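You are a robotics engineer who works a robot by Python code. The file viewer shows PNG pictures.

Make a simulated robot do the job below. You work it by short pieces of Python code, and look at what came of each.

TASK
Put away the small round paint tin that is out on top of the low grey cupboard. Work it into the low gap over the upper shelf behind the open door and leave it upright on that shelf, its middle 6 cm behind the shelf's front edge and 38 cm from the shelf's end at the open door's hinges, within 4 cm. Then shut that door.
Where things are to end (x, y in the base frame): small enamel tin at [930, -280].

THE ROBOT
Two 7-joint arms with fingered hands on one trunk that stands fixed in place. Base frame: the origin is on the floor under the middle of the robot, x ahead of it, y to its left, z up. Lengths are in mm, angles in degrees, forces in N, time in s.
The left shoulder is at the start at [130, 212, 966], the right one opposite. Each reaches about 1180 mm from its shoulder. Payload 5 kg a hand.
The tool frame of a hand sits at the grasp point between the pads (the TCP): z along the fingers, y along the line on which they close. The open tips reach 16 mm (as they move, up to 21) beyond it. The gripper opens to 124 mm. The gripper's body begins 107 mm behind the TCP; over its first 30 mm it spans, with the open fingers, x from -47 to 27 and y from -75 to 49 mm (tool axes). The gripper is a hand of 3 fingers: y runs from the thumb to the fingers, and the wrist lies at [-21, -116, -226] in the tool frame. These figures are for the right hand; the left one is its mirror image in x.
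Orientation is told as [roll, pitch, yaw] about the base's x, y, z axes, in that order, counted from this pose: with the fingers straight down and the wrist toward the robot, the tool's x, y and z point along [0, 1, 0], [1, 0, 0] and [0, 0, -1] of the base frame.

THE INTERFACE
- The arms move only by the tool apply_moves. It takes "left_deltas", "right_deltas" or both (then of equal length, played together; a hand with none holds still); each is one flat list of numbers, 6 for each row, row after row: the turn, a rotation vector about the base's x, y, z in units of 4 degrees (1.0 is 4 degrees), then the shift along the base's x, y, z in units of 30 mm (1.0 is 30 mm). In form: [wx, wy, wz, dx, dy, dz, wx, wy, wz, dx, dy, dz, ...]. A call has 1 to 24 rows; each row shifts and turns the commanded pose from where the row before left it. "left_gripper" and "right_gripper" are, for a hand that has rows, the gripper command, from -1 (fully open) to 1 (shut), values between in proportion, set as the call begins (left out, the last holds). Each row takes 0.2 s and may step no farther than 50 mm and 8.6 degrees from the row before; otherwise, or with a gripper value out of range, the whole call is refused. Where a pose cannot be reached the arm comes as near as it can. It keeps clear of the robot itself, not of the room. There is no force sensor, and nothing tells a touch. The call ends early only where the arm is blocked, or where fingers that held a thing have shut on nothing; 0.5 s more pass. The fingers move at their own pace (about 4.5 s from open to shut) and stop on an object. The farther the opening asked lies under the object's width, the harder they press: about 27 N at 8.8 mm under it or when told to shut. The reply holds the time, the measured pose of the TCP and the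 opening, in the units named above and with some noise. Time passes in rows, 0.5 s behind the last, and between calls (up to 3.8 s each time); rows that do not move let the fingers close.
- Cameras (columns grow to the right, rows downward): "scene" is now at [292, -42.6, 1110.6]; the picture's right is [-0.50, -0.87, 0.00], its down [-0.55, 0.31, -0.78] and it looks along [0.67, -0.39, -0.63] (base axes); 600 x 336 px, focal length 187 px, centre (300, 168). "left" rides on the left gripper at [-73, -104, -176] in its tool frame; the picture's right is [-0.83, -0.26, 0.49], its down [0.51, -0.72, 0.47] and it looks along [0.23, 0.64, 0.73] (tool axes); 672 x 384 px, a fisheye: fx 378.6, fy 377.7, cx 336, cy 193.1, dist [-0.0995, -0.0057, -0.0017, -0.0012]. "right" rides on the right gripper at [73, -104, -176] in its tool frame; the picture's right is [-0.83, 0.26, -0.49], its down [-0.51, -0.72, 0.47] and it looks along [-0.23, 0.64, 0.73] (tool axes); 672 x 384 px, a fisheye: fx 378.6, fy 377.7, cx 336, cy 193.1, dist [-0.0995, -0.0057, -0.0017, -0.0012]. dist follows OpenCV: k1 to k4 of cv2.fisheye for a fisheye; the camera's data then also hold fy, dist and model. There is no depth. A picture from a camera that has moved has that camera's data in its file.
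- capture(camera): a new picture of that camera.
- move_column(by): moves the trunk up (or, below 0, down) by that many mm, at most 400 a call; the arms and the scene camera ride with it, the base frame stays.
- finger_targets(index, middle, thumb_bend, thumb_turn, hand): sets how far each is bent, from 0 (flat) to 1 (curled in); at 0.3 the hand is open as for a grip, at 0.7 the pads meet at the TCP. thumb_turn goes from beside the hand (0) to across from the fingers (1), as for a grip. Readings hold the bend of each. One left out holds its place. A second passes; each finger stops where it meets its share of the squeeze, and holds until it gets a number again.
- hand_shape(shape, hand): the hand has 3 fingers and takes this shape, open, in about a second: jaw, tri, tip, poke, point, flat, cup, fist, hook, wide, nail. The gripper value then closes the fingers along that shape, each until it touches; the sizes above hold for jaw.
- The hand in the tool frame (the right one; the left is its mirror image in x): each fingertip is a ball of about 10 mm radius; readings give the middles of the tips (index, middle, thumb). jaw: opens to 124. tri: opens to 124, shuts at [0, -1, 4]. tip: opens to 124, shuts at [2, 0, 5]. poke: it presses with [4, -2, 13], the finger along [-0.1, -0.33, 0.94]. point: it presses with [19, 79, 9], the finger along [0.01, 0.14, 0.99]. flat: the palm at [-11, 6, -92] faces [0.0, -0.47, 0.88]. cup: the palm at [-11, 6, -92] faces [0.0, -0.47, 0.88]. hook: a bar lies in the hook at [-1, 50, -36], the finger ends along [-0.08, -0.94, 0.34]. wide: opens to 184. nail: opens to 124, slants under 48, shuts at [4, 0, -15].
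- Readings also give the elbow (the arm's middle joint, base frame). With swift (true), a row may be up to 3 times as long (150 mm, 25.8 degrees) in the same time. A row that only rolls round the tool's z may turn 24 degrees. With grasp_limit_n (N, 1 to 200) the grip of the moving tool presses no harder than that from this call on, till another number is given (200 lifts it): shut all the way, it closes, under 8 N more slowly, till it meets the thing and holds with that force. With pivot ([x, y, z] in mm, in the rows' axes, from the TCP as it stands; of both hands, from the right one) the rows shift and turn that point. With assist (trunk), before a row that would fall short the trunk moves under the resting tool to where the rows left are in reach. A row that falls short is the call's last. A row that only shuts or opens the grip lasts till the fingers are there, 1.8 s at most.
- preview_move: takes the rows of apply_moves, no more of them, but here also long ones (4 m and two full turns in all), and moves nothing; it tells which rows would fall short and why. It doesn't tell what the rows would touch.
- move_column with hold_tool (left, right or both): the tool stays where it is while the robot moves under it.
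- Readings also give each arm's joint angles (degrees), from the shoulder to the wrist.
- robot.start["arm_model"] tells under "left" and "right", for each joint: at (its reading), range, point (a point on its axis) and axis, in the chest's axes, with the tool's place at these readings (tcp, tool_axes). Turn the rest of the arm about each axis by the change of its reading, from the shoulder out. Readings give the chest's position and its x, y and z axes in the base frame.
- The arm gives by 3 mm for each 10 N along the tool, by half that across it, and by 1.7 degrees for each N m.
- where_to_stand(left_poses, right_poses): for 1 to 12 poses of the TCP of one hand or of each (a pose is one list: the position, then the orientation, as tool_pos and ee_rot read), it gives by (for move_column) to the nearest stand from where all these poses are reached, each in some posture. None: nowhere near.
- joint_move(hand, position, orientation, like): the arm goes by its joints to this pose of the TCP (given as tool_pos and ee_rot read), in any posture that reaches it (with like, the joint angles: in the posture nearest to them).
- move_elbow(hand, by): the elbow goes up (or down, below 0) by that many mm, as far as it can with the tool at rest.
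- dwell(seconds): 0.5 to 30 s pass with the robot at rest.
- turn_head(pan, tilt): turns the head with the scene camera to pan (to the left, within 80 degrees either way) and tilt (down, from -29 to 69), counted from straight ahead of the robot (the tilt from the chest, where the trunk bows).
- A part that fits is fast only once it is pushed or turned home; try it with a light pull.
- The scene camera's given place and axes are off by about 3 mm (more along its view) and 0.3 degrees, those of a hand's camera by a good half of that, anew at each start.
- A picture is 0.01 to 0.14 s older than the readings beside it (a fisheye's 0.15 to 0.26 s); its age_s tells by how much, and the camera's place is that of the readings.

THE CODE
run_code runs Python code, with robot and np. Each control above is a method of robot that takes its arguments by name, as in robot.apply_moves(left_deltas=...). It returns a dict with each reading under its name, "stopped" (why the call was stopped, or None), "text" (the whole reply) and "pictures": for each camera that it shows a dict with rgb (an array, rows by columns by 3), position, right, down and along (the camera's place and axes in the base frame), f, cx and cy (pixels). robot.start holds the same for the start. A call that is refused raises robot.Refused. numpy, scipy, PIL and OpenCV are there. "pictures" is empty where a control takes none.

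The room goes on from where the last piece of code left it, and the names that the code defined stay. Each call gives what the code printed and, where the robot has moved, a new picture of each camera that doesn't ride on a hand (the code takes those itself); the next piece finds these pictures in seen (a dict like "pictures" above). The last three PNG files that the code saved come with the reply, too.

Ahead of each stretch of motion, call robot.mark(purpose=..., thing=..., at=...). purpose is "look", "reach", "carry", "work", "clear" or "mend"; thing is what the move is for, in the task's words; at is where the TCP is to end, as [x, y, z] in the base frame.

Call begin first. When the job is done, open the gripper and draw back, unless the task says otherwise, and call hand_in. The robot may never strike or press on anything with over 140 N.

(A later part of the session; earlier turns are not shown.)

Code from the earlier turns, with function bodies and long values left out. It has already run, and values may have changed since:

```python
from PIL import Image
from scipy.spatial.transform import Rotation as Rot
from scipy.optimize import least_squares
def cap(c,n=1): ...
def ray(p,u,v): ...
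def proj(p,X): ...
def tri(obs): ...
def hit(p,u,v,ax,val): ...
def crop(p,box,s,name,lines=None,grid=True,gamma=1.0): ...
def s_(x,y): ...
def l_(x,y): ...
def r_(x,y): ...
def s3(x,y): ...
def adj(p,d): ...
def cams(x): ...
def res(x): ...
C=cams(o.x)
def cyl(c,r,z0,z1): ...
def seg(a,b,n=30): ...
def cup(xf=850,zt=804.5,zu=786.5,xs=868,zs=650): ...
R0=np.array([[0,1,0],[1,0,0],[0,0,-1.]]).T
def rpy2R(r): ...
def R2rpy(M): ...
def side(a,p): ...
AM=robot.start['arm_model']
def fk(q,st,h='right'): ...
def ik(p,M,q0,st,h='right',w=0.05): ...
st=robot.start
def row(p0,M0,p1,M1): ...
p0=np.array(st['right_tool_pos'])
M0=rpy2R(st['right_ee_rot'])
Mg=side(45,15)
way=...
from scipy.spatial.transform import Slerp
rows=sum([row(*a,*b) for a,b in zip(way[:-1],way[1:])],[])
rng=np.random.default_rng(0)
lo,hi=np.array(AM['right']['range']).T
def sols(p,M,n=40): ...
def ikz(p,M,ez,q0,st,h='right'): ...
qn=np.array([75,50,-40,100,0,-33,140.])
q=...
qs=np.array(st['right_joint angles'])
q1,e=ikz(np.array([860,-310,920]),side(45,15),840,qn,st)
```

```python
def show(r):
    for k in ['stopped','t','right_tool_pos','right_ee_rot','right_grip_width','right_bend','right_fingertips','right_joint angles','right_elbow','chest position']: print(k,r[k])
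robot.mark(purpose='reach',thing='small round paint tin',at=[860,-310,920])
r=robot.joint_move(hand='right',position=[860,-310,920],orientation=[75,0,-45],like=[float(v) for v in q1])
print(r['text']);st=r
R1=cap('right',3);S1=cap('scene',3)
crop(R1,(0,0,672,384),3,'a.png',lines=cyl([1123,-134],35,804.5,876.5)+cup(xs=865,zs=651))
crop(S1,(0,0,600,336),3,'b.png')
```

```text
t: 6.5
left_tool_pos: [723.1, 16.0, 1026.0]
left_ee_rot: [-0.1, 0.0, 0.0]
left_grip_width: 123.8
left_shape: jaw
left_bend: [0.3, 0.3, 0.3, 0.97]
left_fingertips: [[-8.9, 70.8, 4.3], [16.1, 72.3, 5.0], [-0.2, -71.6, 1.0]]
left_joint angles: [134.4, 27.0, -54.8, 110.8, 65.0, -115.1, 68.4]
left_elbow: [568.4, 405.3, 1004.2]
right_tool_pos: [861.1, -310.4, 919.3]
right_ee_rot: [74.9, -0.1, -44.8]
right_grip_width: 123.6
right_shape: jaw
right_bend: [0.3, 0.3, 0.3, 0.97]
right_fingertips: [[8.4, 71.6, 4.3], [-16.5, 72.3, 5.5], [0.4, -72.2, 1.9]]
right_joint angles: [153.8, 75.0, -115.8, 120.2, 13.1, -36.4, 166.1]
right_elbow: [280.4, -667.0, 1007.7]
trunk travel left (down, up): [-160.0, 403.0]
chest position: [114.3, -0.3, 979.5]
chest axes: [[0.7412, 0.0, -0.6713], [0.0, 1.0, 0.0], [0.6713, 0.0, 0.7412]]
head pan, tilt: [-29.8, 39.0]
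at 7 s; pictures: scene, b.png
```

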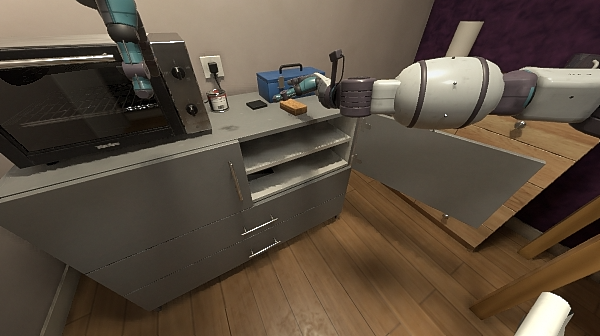

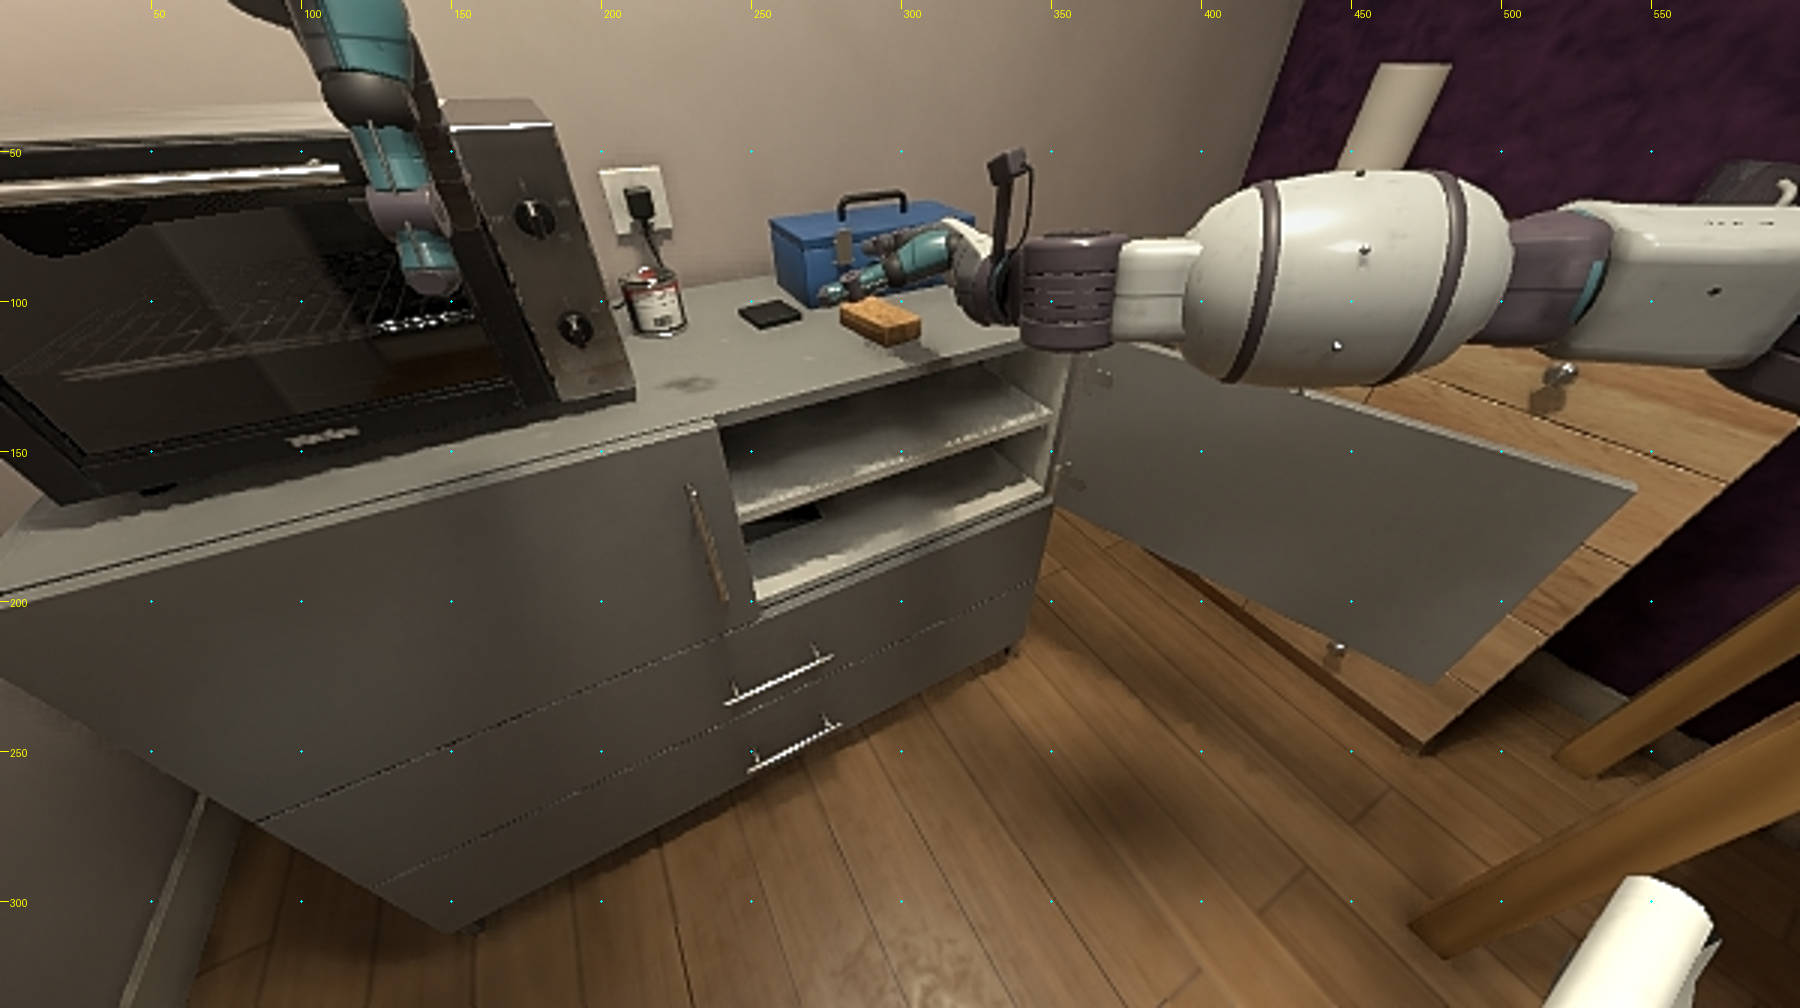

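View /workdir/runs/start0/a.png

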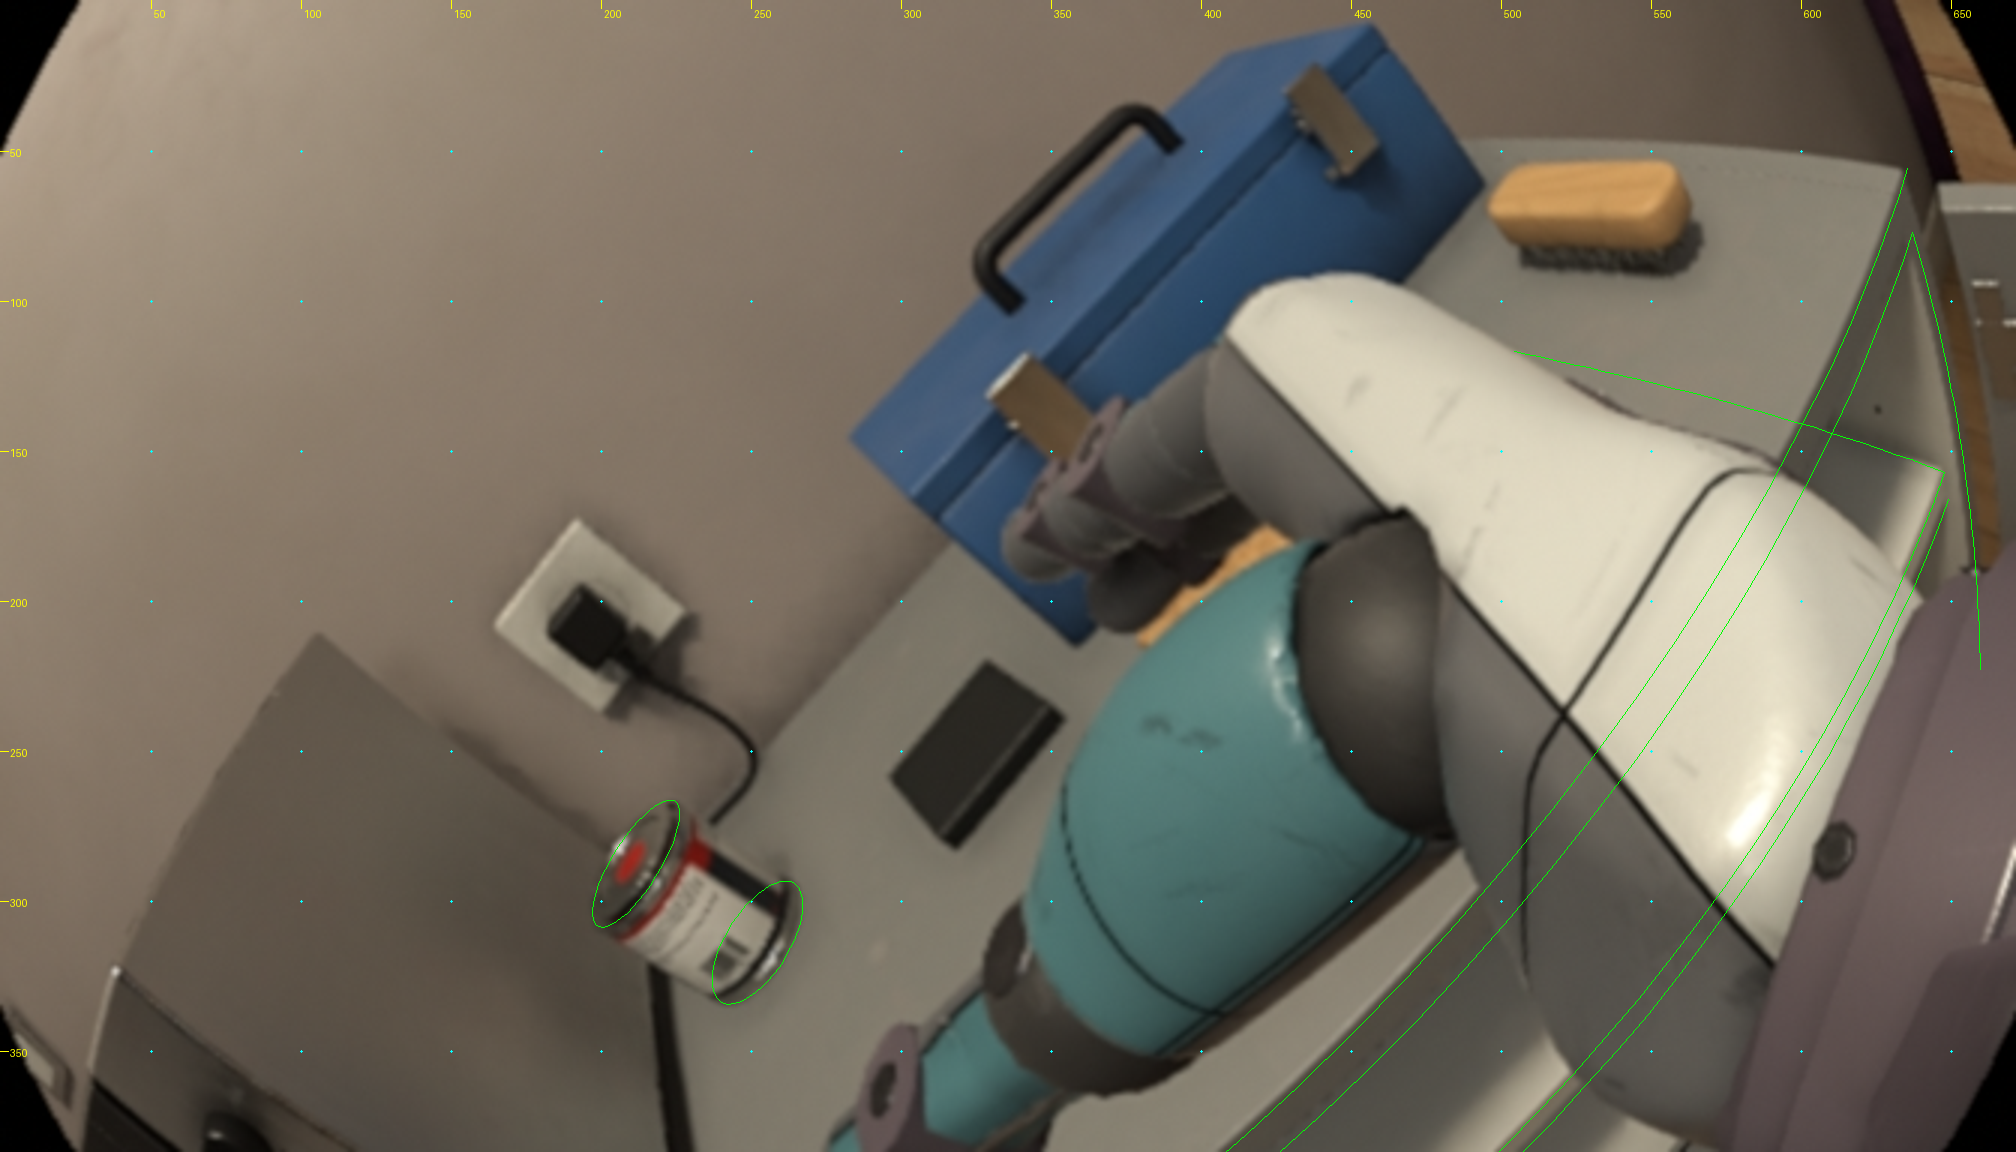

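```python
def r3(p,x,y): return (p,x/3-.5,y/3-.5)
def cL(x,y): return (C['L'],)+l_(x,y)[1:]
print('tin',tri([cL(226,172),r3(R1,630,862)]),tri([l_(226,172),r3(R1,630,862)]))
print('black',tri([cL(701,270),r3(R1,956,850)]),tri([l_(701,270),r3(R1,956,850)]))
print('toolbox',tri([cL(827,112),r3(R1,1076,648)]))
print('spot',tri([cL(593,357),r3(R1,879,949)]))
print('oven top front',tri([r3(C['L'],1017,36),r3(R1,115,970)]))
print('oven top back',tri([r3(C['S'],531,98),r3(R1,317,632)]),hit(*r3(R1,317,632),2,1059),hit(*r3(R1,317,632),1,-69))
print('oven bottom',hit(*r3(R1,649,975),2,818.5),hit(*r3(R1,668,1148),2,818.5))
def cur(r): return np.array(r['right_tool_pos']),rpy2R(r['right_ee_rot'])
way=[cur(st),(np.array([1060,-197,858.]),Mg),(np.array([1123,-134,846.]),Mg),(np.array([1080,-175,880.]),Mg),(np.array([770,-280,870.]),side(42,15)),(np.array([770,-280,710.]),side(38,15)),(np.array([930,-280,695.]),side(38,15))]
rows=sum([row(*a,*b) for a,b in zip(way[:-1],way[1:])],[])
pv=robot.preview_move(right_deltas=rows);print(pv['text'],pv.keys())
crop(R1,(180,250,290,350),11,'d.png',lines=cyl([1123,-134],35,804.5,876.5))
```

```text
tin (array([1121.4, -133.6,  878.5]), array([0.5, 0.5])) (array([1118.4, -135.2,  880. ]), array([0.1, 0.1]))
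black (array([1046.5, -250.5,  807.4]), array([0.7, 0.7])) (array([1043.7, -251.4,  809.6]), array([0.3, 0.3]))
toolbox (array([1082.4, -339.7,  810.1]), array([0.5, 0.5]))
spot (array([1039.5, -199.6,  805. ]), array([0.9, 0.9]))
oven top front (array([ 921.8,  -69.6, 1058.6]), array([0.2, 0.2]))
oven top back (array([1240.3,  -69.9, 1060.6]), array([1., 1.])) [1184.9  -97.2 1059. ] [1242.6  -69.  1061.7]
oven bottom [1156.7  -65.7  818.5] [1022.3  -67.3  818.5]
every row is in reach
right fingertips at the last pose, as now bent (base frame): [[977.0, -332.0, 703.0], [974.0, -336.0, 679.0], [886.0, -222.0, 695.0]] dict_keys(['stopped', 'text', 'every row is in reach', 'right fingertips at the last pose, as now bent (base frame)', 'pictures'])
at 7 s; pictures: scene, d.png
```

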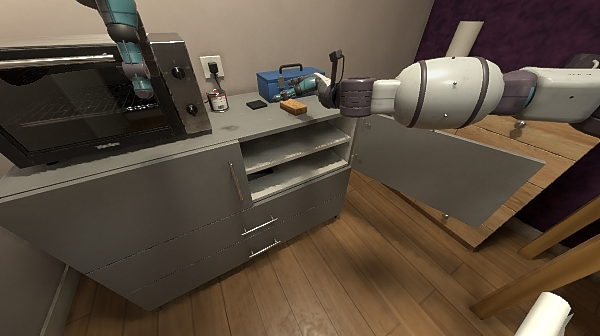

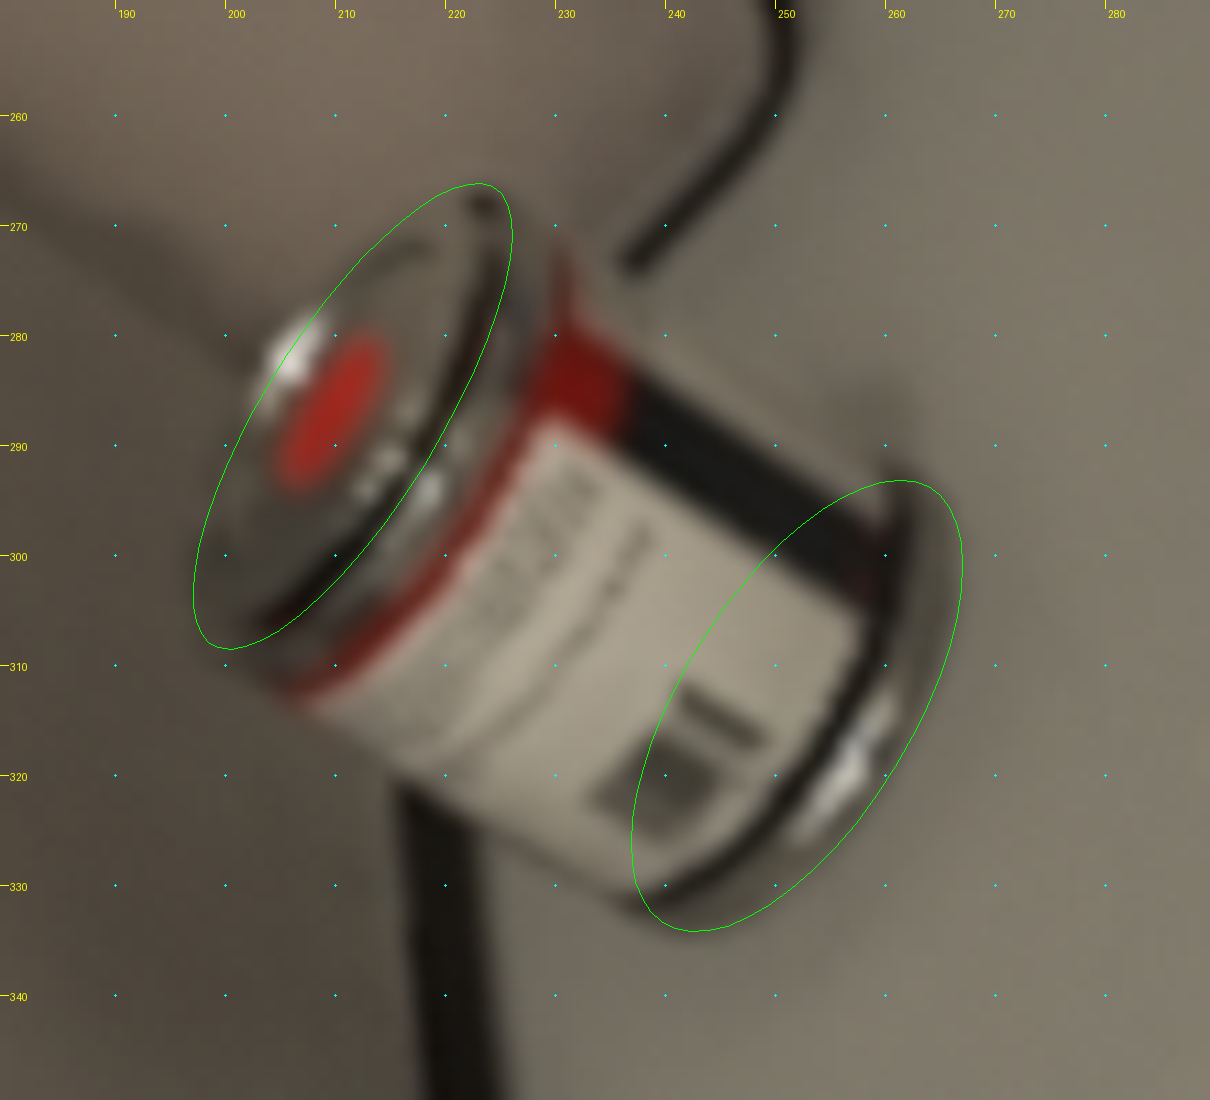

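```python
from scipy.interpolate import PchipInterpolator
def mkpath(way,n,ease=True):
    P=np.array([w[0] for w in way],float)
    Rs=Rot.from_matrix([w[1] for w in way])
    d=np.linalg.norm(np.diff(P,axis=0),axis=1)
    da=np.array([np.degrees((Rs[i+1]*Rs[i].inv()).magnitude()) for i in range(len(way)-1)])
    s=np.r_[0,np.cumsum(np.maximum(d,da*5.8))];s/=s[-1]
    w=np.ones(n)
    if ease and n>4: w[0]=.4;w[1]=.8;w[-1]=.3;w[-2]=.6;w[-3]=.85
    t=np.r_[0,np.cumsum(w)];t/=t[-1]
    return list(zip(PchipInterpolator(s,P)(t),Slerp(s,Rs)(t).as_matrix()))
def torows(path): return [float(v) for a,b in zip(path[:-1],path[1:]) for v in row(*a,*b)]
cmd=cur(st)
def go(way,n,**kw):
    global cmd,st
    path=mkpath([cmd]+[(np.array(p,float),M) for p,M in way],n)
    st=robot.apply_moves(right_deltas=torows(path),**kw);cmd=path[-1];show(st);return st
Mg=side(48,15)
robot.mark(purpose='reach',thing='small round paint tin',at=[1070,-190,855])
go([([1070,-190,855],Mg)],10,right_gripper=-0.55)
R2=cap('right',3);L2=cap('left',3)
TIN=cyl([1120,-134],35,806,878.5)
crop(R2,(0,0,672,384),3,'e.png',lines=TIN)
crop(L2,(340,0,672,250),5,'f.png',lines=TIN)
```

```text
stopped None
t 9.0
right_tool_pos [1069.3, -190.3, 854.7]
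right_ee_rot [74.9, 0.2, -42.3]
right_grip_width 97.3
right_bend [0.39, 0.39, 0.38, 0.98]
right_fingertips [[7.6, 56.7, 4.8], [-15.0, 57.0, 5.2], [-0.1, -58.6, 4.2]]
right_joint angles [117.3, 46.7, -76.5, 88.3, 15.8, -33.3, 147.6]
right_elbow [473.5, -536.2, 884.4]
chest position [114.6, -0.3, 978.9]
at 9 s; pictures: scene, f.png
```

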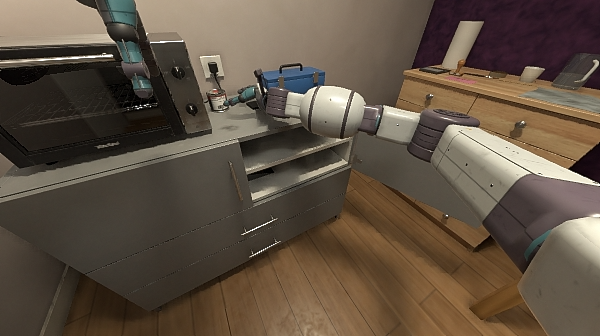

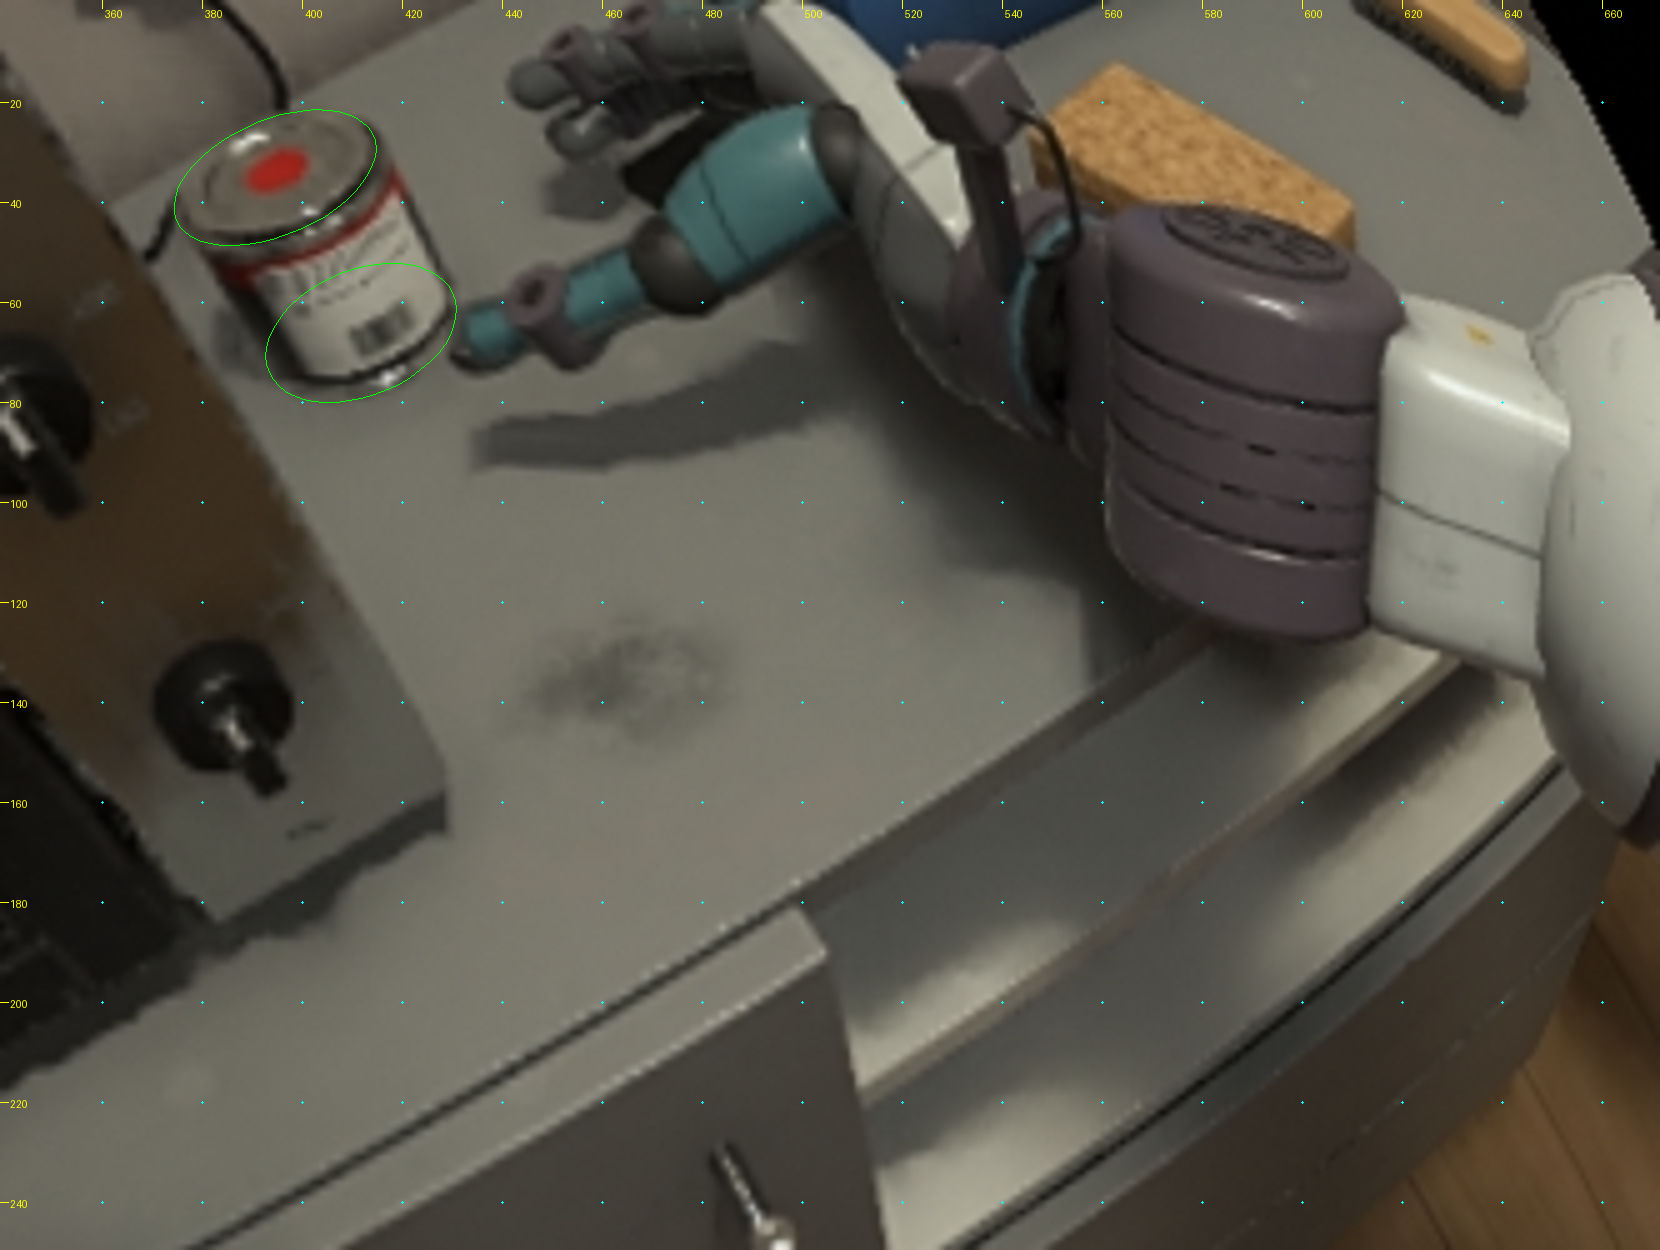

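View /workdir/runs/start0/e.png

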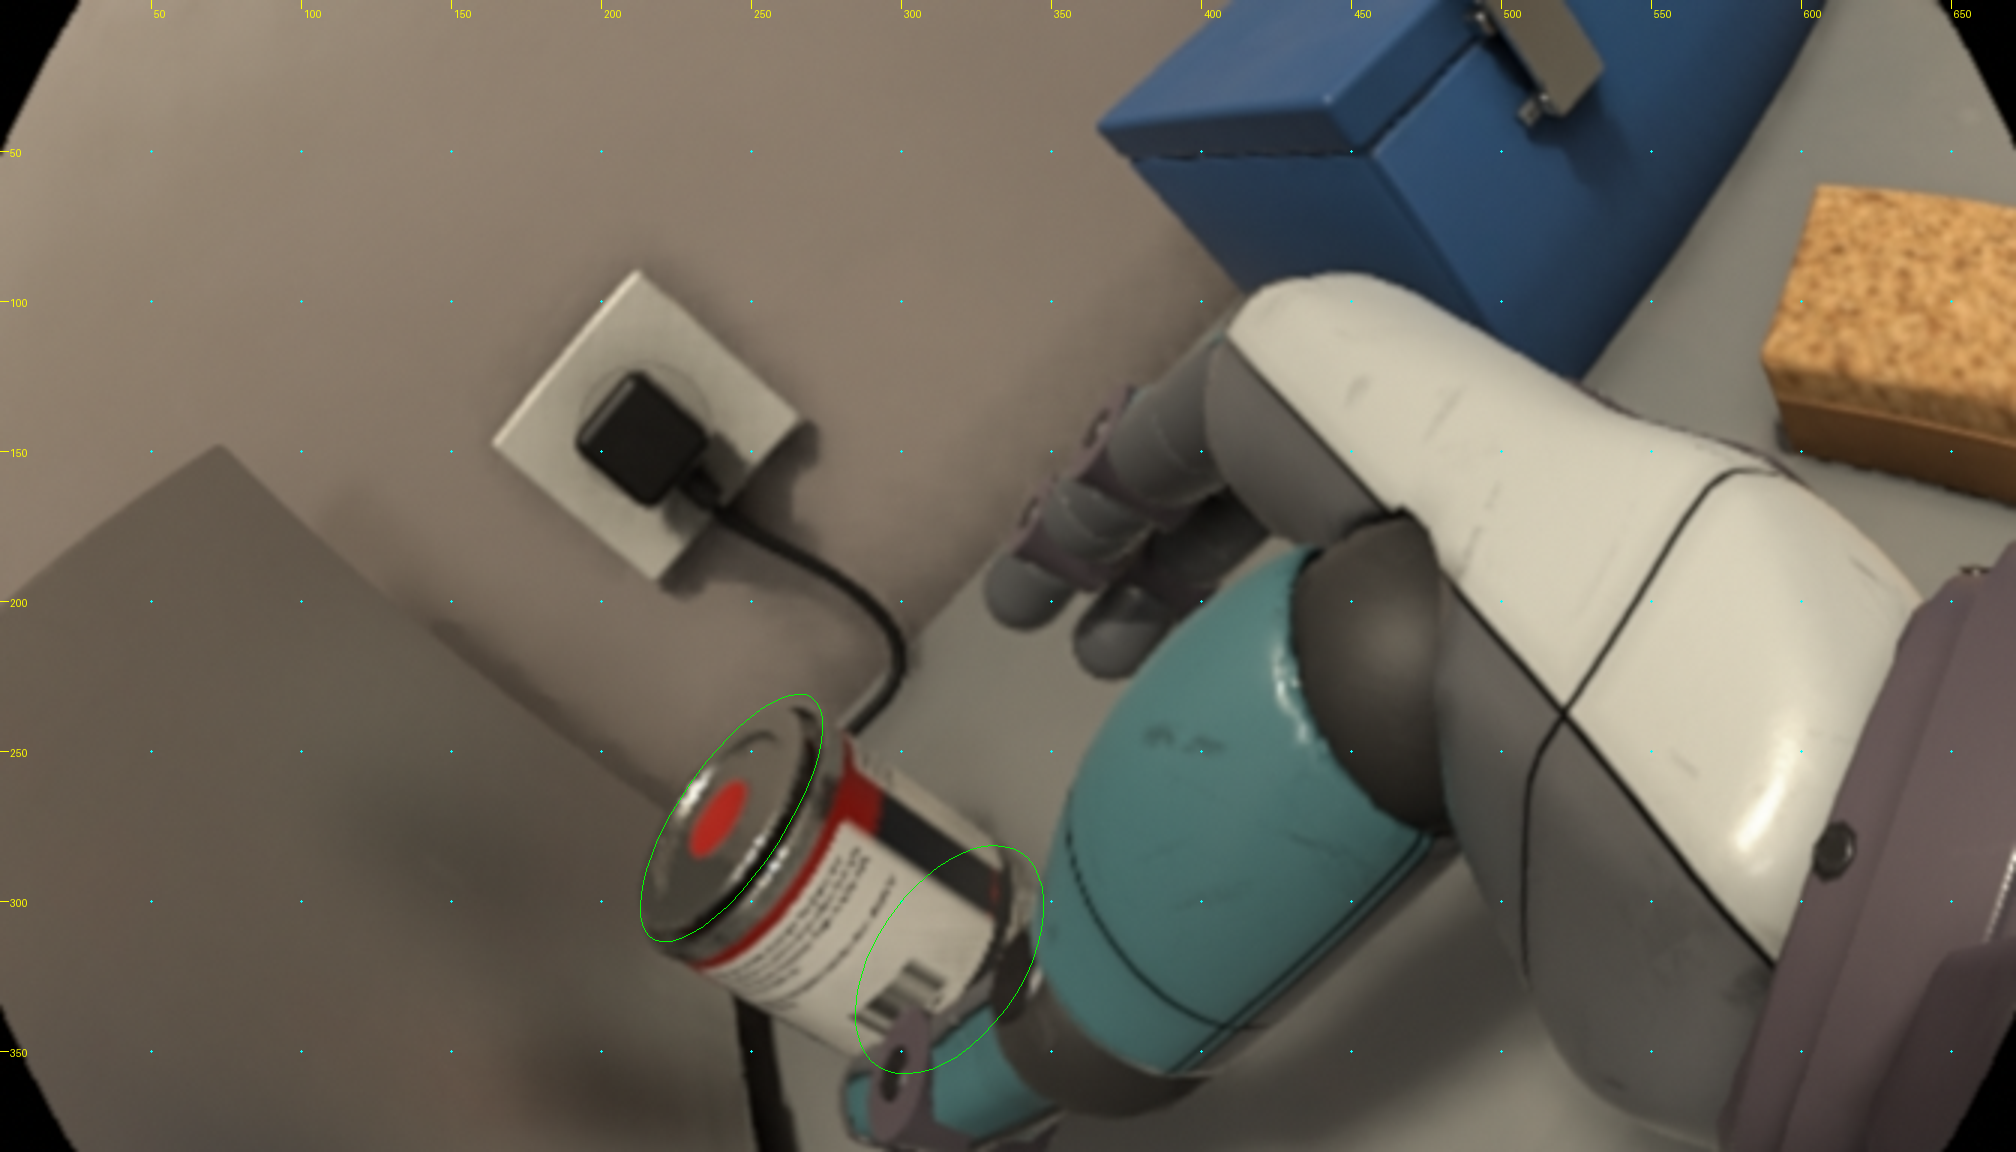

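```python
def axes(q,st,h='right'):
    m=AM[h];T=np.eye(3);A=[]
    for i in range(7):
        ax=np.array(m['axis'][i]);A.append(T@ax)
        T=T@Rot.from_rotvec(ax*np.radians(q[i]-m['at'][i])).as_matrix()
    return np.array(A)@np.array(st['chest axes'])
def circ(c,n,r):
    n=n/np.linalg.norm(n);a=np.cross(n,[1,0.3,0.1]);a/=np.linalg.norm(a);b=np.cross(n,a);t=np.linspace(0,2*np.pi,40)[:,None]
    return c+r*(np.cos(t)*a+np.sin(t)*b)
q=np.array(st['right_joint angles']);t_,M,P=fk(q,st);A=axes(q,st)
print(t_,P[5],A[5]*100)
def tips(st):
    p,M=cur(st);return np.array(st['right_fingertips'])@M.T+p
print(tips(st))
ln=[circ(P[5]+A[5]*h,A[5],38) for h in(-48,48)]+[circ(t,t-L2['position'],10) for t in tips(st)]
crop(L2,(400,0,672,180),5,'f.png',lines=ln)
crop(seen['scene'],(190,50,400,170),7,'g.png',lines=ln)
```

```text
[1069. -190.  855.] [ 833.3 -278.1  893.2] [ 25.7 -35.8  89.8]
[[1115.7 -223.6  860.6]
 [1112.2 -227.8  838.7]
 [1028.7 -147.9  853.7]]
at 9 s; pictures: f.png, g.png
```

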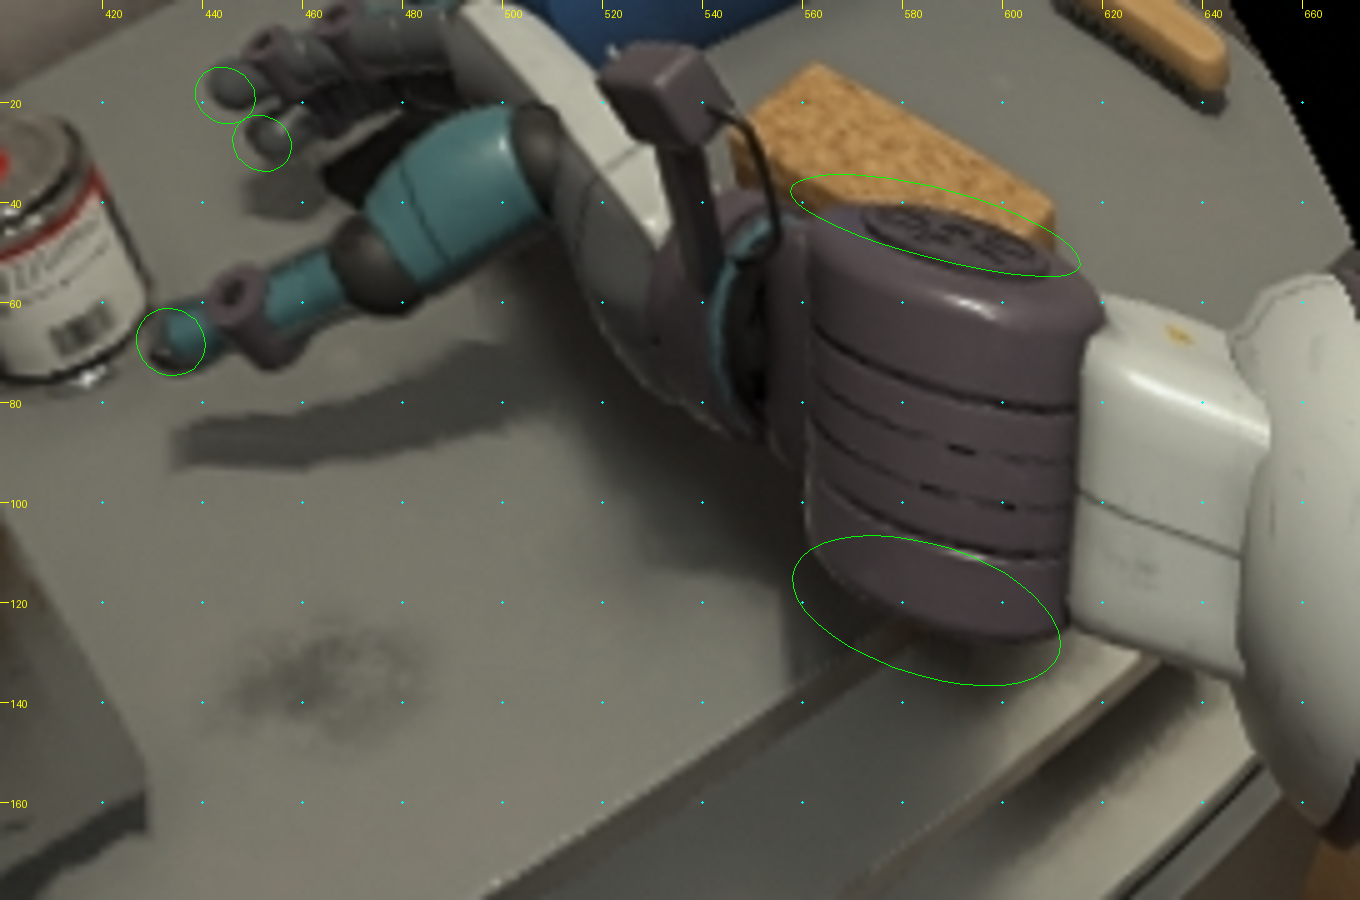

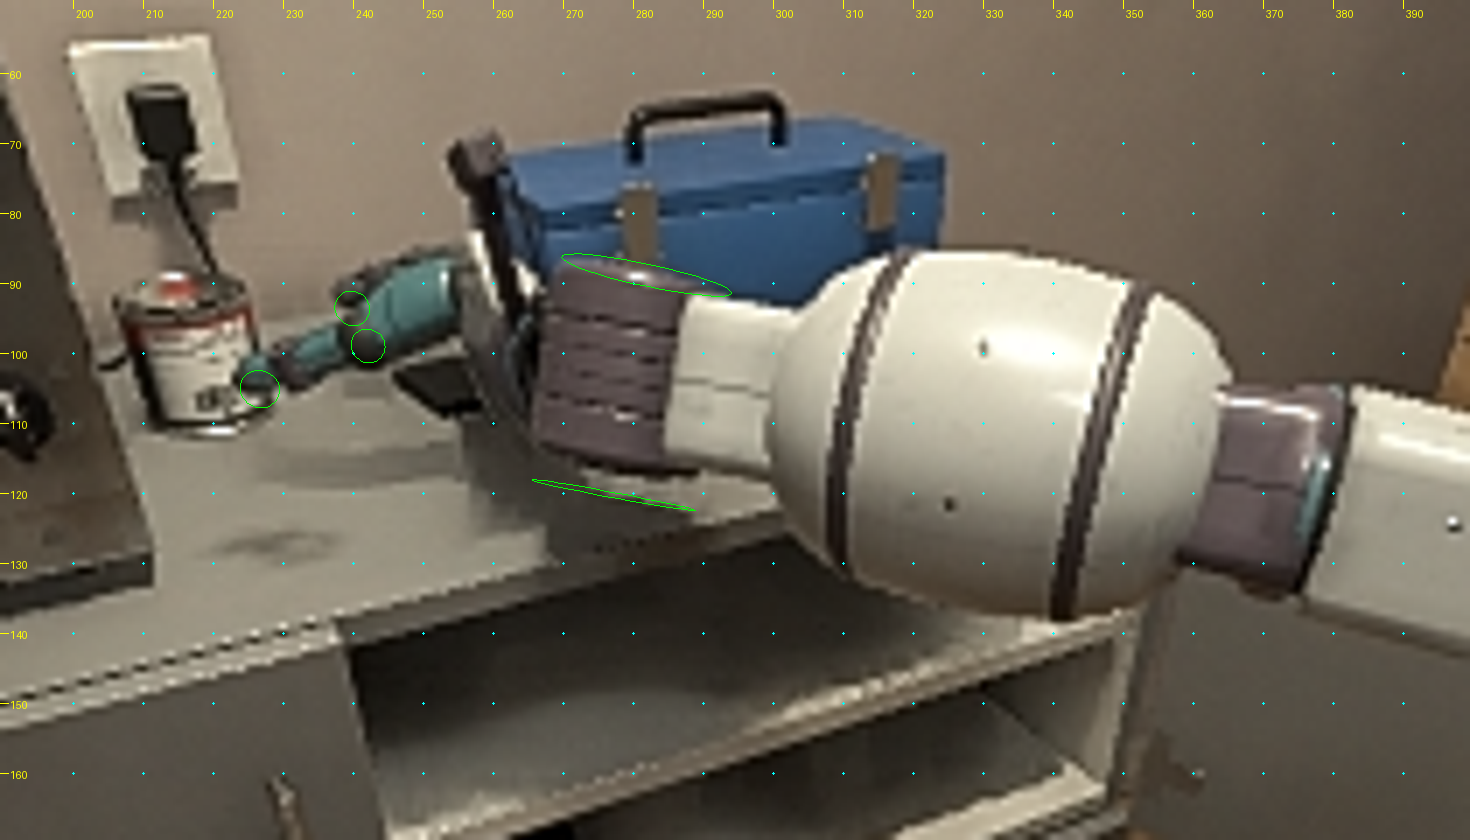

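```python
robot.mark(purpose='reach',thing='small round paint tin',at=[1118,-135,848])
go([([1118,-135,848],Mg)],6)
R3=cap('right',2);L3=cap('left',2)
crop(R3,(150,130,480,384),4,'e.png',lines=TIN)
crop(L3,(340,0,520,130),7,'f.png',lines=TIN)
a=Image.open('e.png');b=Image.open('f.png')
def side2(*n,out='out.png'):
    ims=[Image.open(k) for k in n];W=sum(i.width for i in ims);H=max(i.height for i in ims)
    o=Image.new('RGB',(W,H));x=0
    for i in ims:o.paste(i,(x,0));x+=i.width
    if W>1700:o=o.resize((1700,H*1700//W),Image.LANCZOS)
    o.save(out)
    import os
    for k in n: os.remove(k)
side2('e.png','f.png')
```

```text
stopped None
t 10.4
right_tool_pos [1116.0, -135.5, 847.9]
right_ee_rot [74.9, 0.1, -42.3]
right_grip_width 97.3
right_bend [0.39, 0.39, 0.38, 0.98]
right_fingertips [[7.6, 56.7, 4.8], [-15.0, 57.0, 5.2], [-0.1, -58.6, 4.2]]
right_joint angles [118.2, 37.9, -76.8, 79.1, 14.7, -32.9, 147.1]
right_elbow [520.5, -478.6, 877.4]
chest position [114.7, -0.2, 978.5]
at 10 s; pictures: scene, out.png
```

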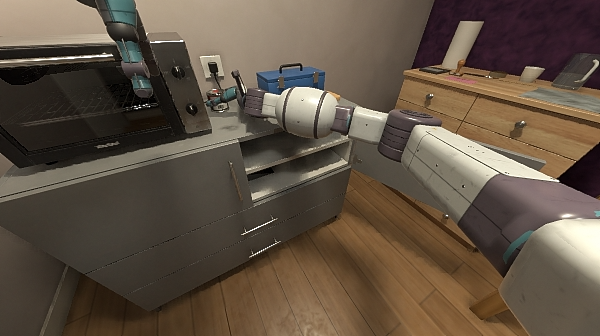

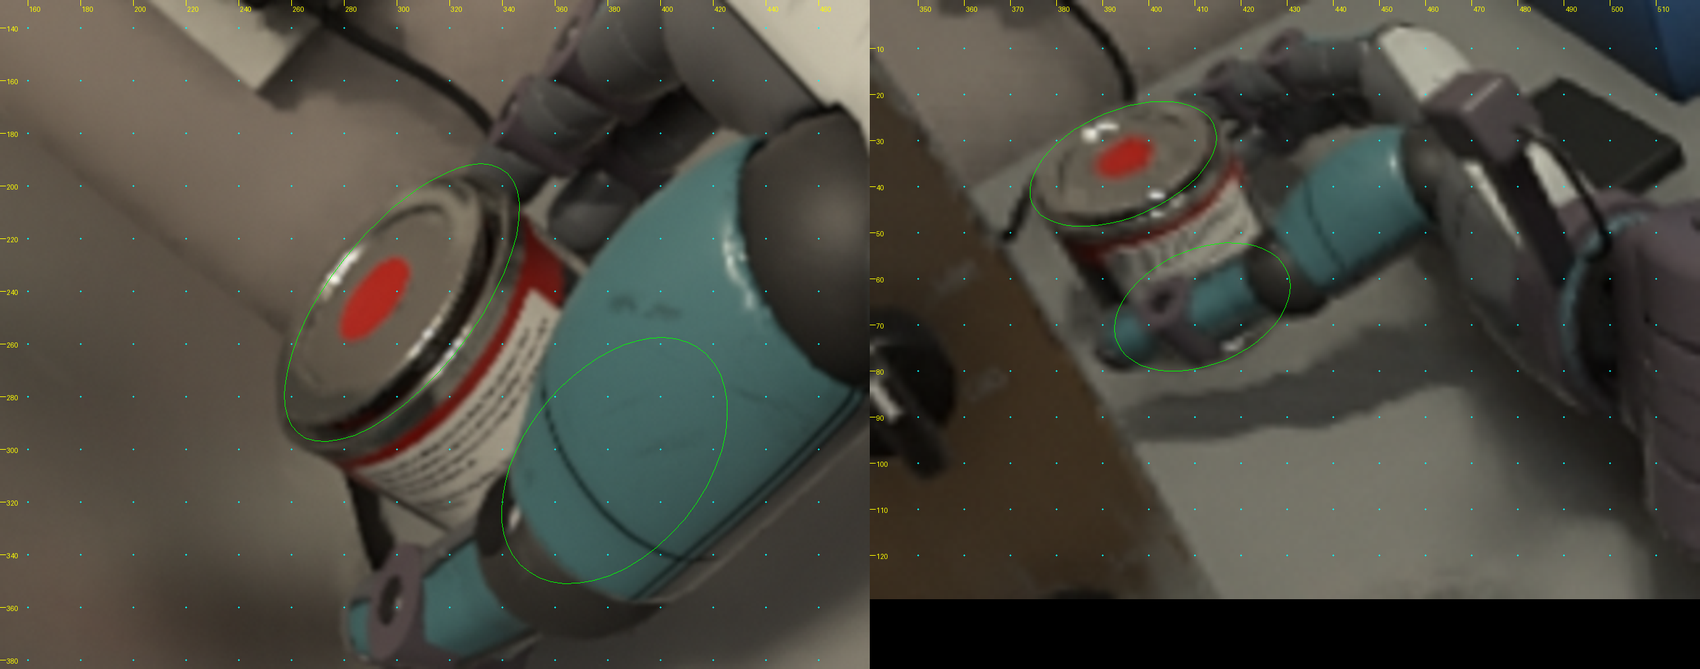

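```python
robot.mark(purpose='reach',thing='small round paint tin',at=[1120,-133,848])
path=[cmd,(np.array([1120,-133,848.]),Mg)]
st=robot.apply_moves(right_deltas=torows(path)+[0]*6*5,right_gripper=1,grasp_limit_n=20);cmd=path[-1];show(st)
R4=cap('right',2);L4=cap('left',2)
crop(R4,(150,130,480,384),4,'e.png',lines=TIN)
crop(L4,(340,0,520,130),7,'f.png',lines=TIN);side2('e.png','f.png')
```

```text
stopped None
t 12.1
right_tool_pos [1118.8, -133.7, 847.6]
right_ee_rot [74.9, 0.1, -42.3]
right_grip_width 76.5
right_bend [0.45, 0.44, 0.46, 0.99]
right_fingertips [[7.9, 48.7, 5.0], [-14.8, 50.6, 4.6], [0.3, -45.1, 3.9]]
right_joint angles [118.2, 37.5, -76.7, 78.7, 14.6, -32.9, 147.1]
right_elbow [520.9, -476.3, 874.3]
chest position [114.7, -0.3, 978.5]
at 13 s; pictures: scene, out.png
```

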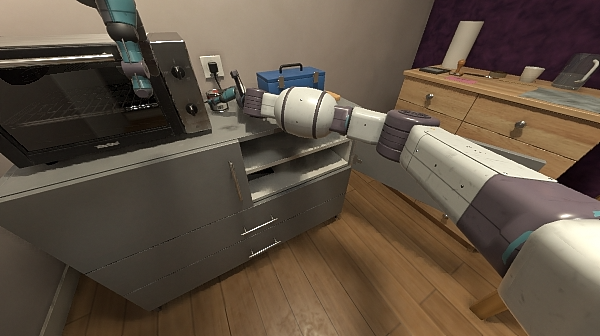

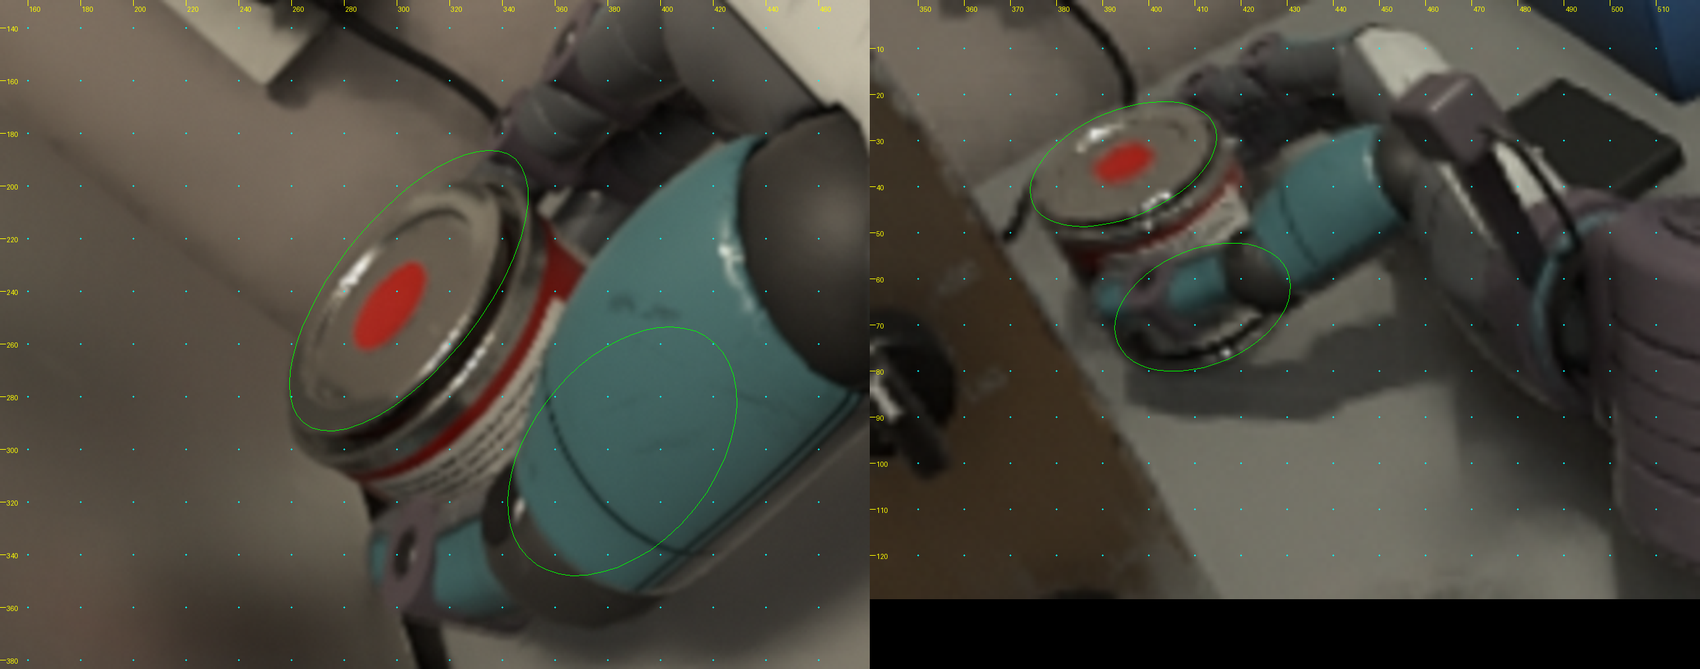

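```python
robot.mark(purpose='carry',thing='small round paint tin',at=[930,-240,880])
go([([1108,-150,870],Mg),([1040,-200,880],side(47,15)),([930,-240,880],side(45,15))],10)
R5=cap('right',2);L5=cap('left',3)
p,M=cur(st);T5=cyl(p,36,p[2]-42,p[2]+31)
crop(R5,(150,130,480,384),4,'e.png',lines=T5)
crop(L5,(440,0,640,150),7,'f.png',lines=T5);side2('e.png','f.png')
```

```text
stopped None
t 15.3
right_tool_pos [930.0, -238.9, 880.8]
right_ee_rot [75.1, 0.1, -45.2]
right_grip_width 65.3
right_bend [0.46, 0.46, 0.52, 1.0]
right_fingertips [[8.5, 46.4, 4.7], [-16.0, 47.0, 4.8], [0.9, -38.4, 4.5]]
right_joint angles [114.5, 62.9, -74.1, 112.6, 13.5, -43.9, 153.5]
right_elbow [372.9, -621.5, 897.4]
chest position [114.8, -0.4, 978.6]
at 15 s; pictures: scene, out.png
```

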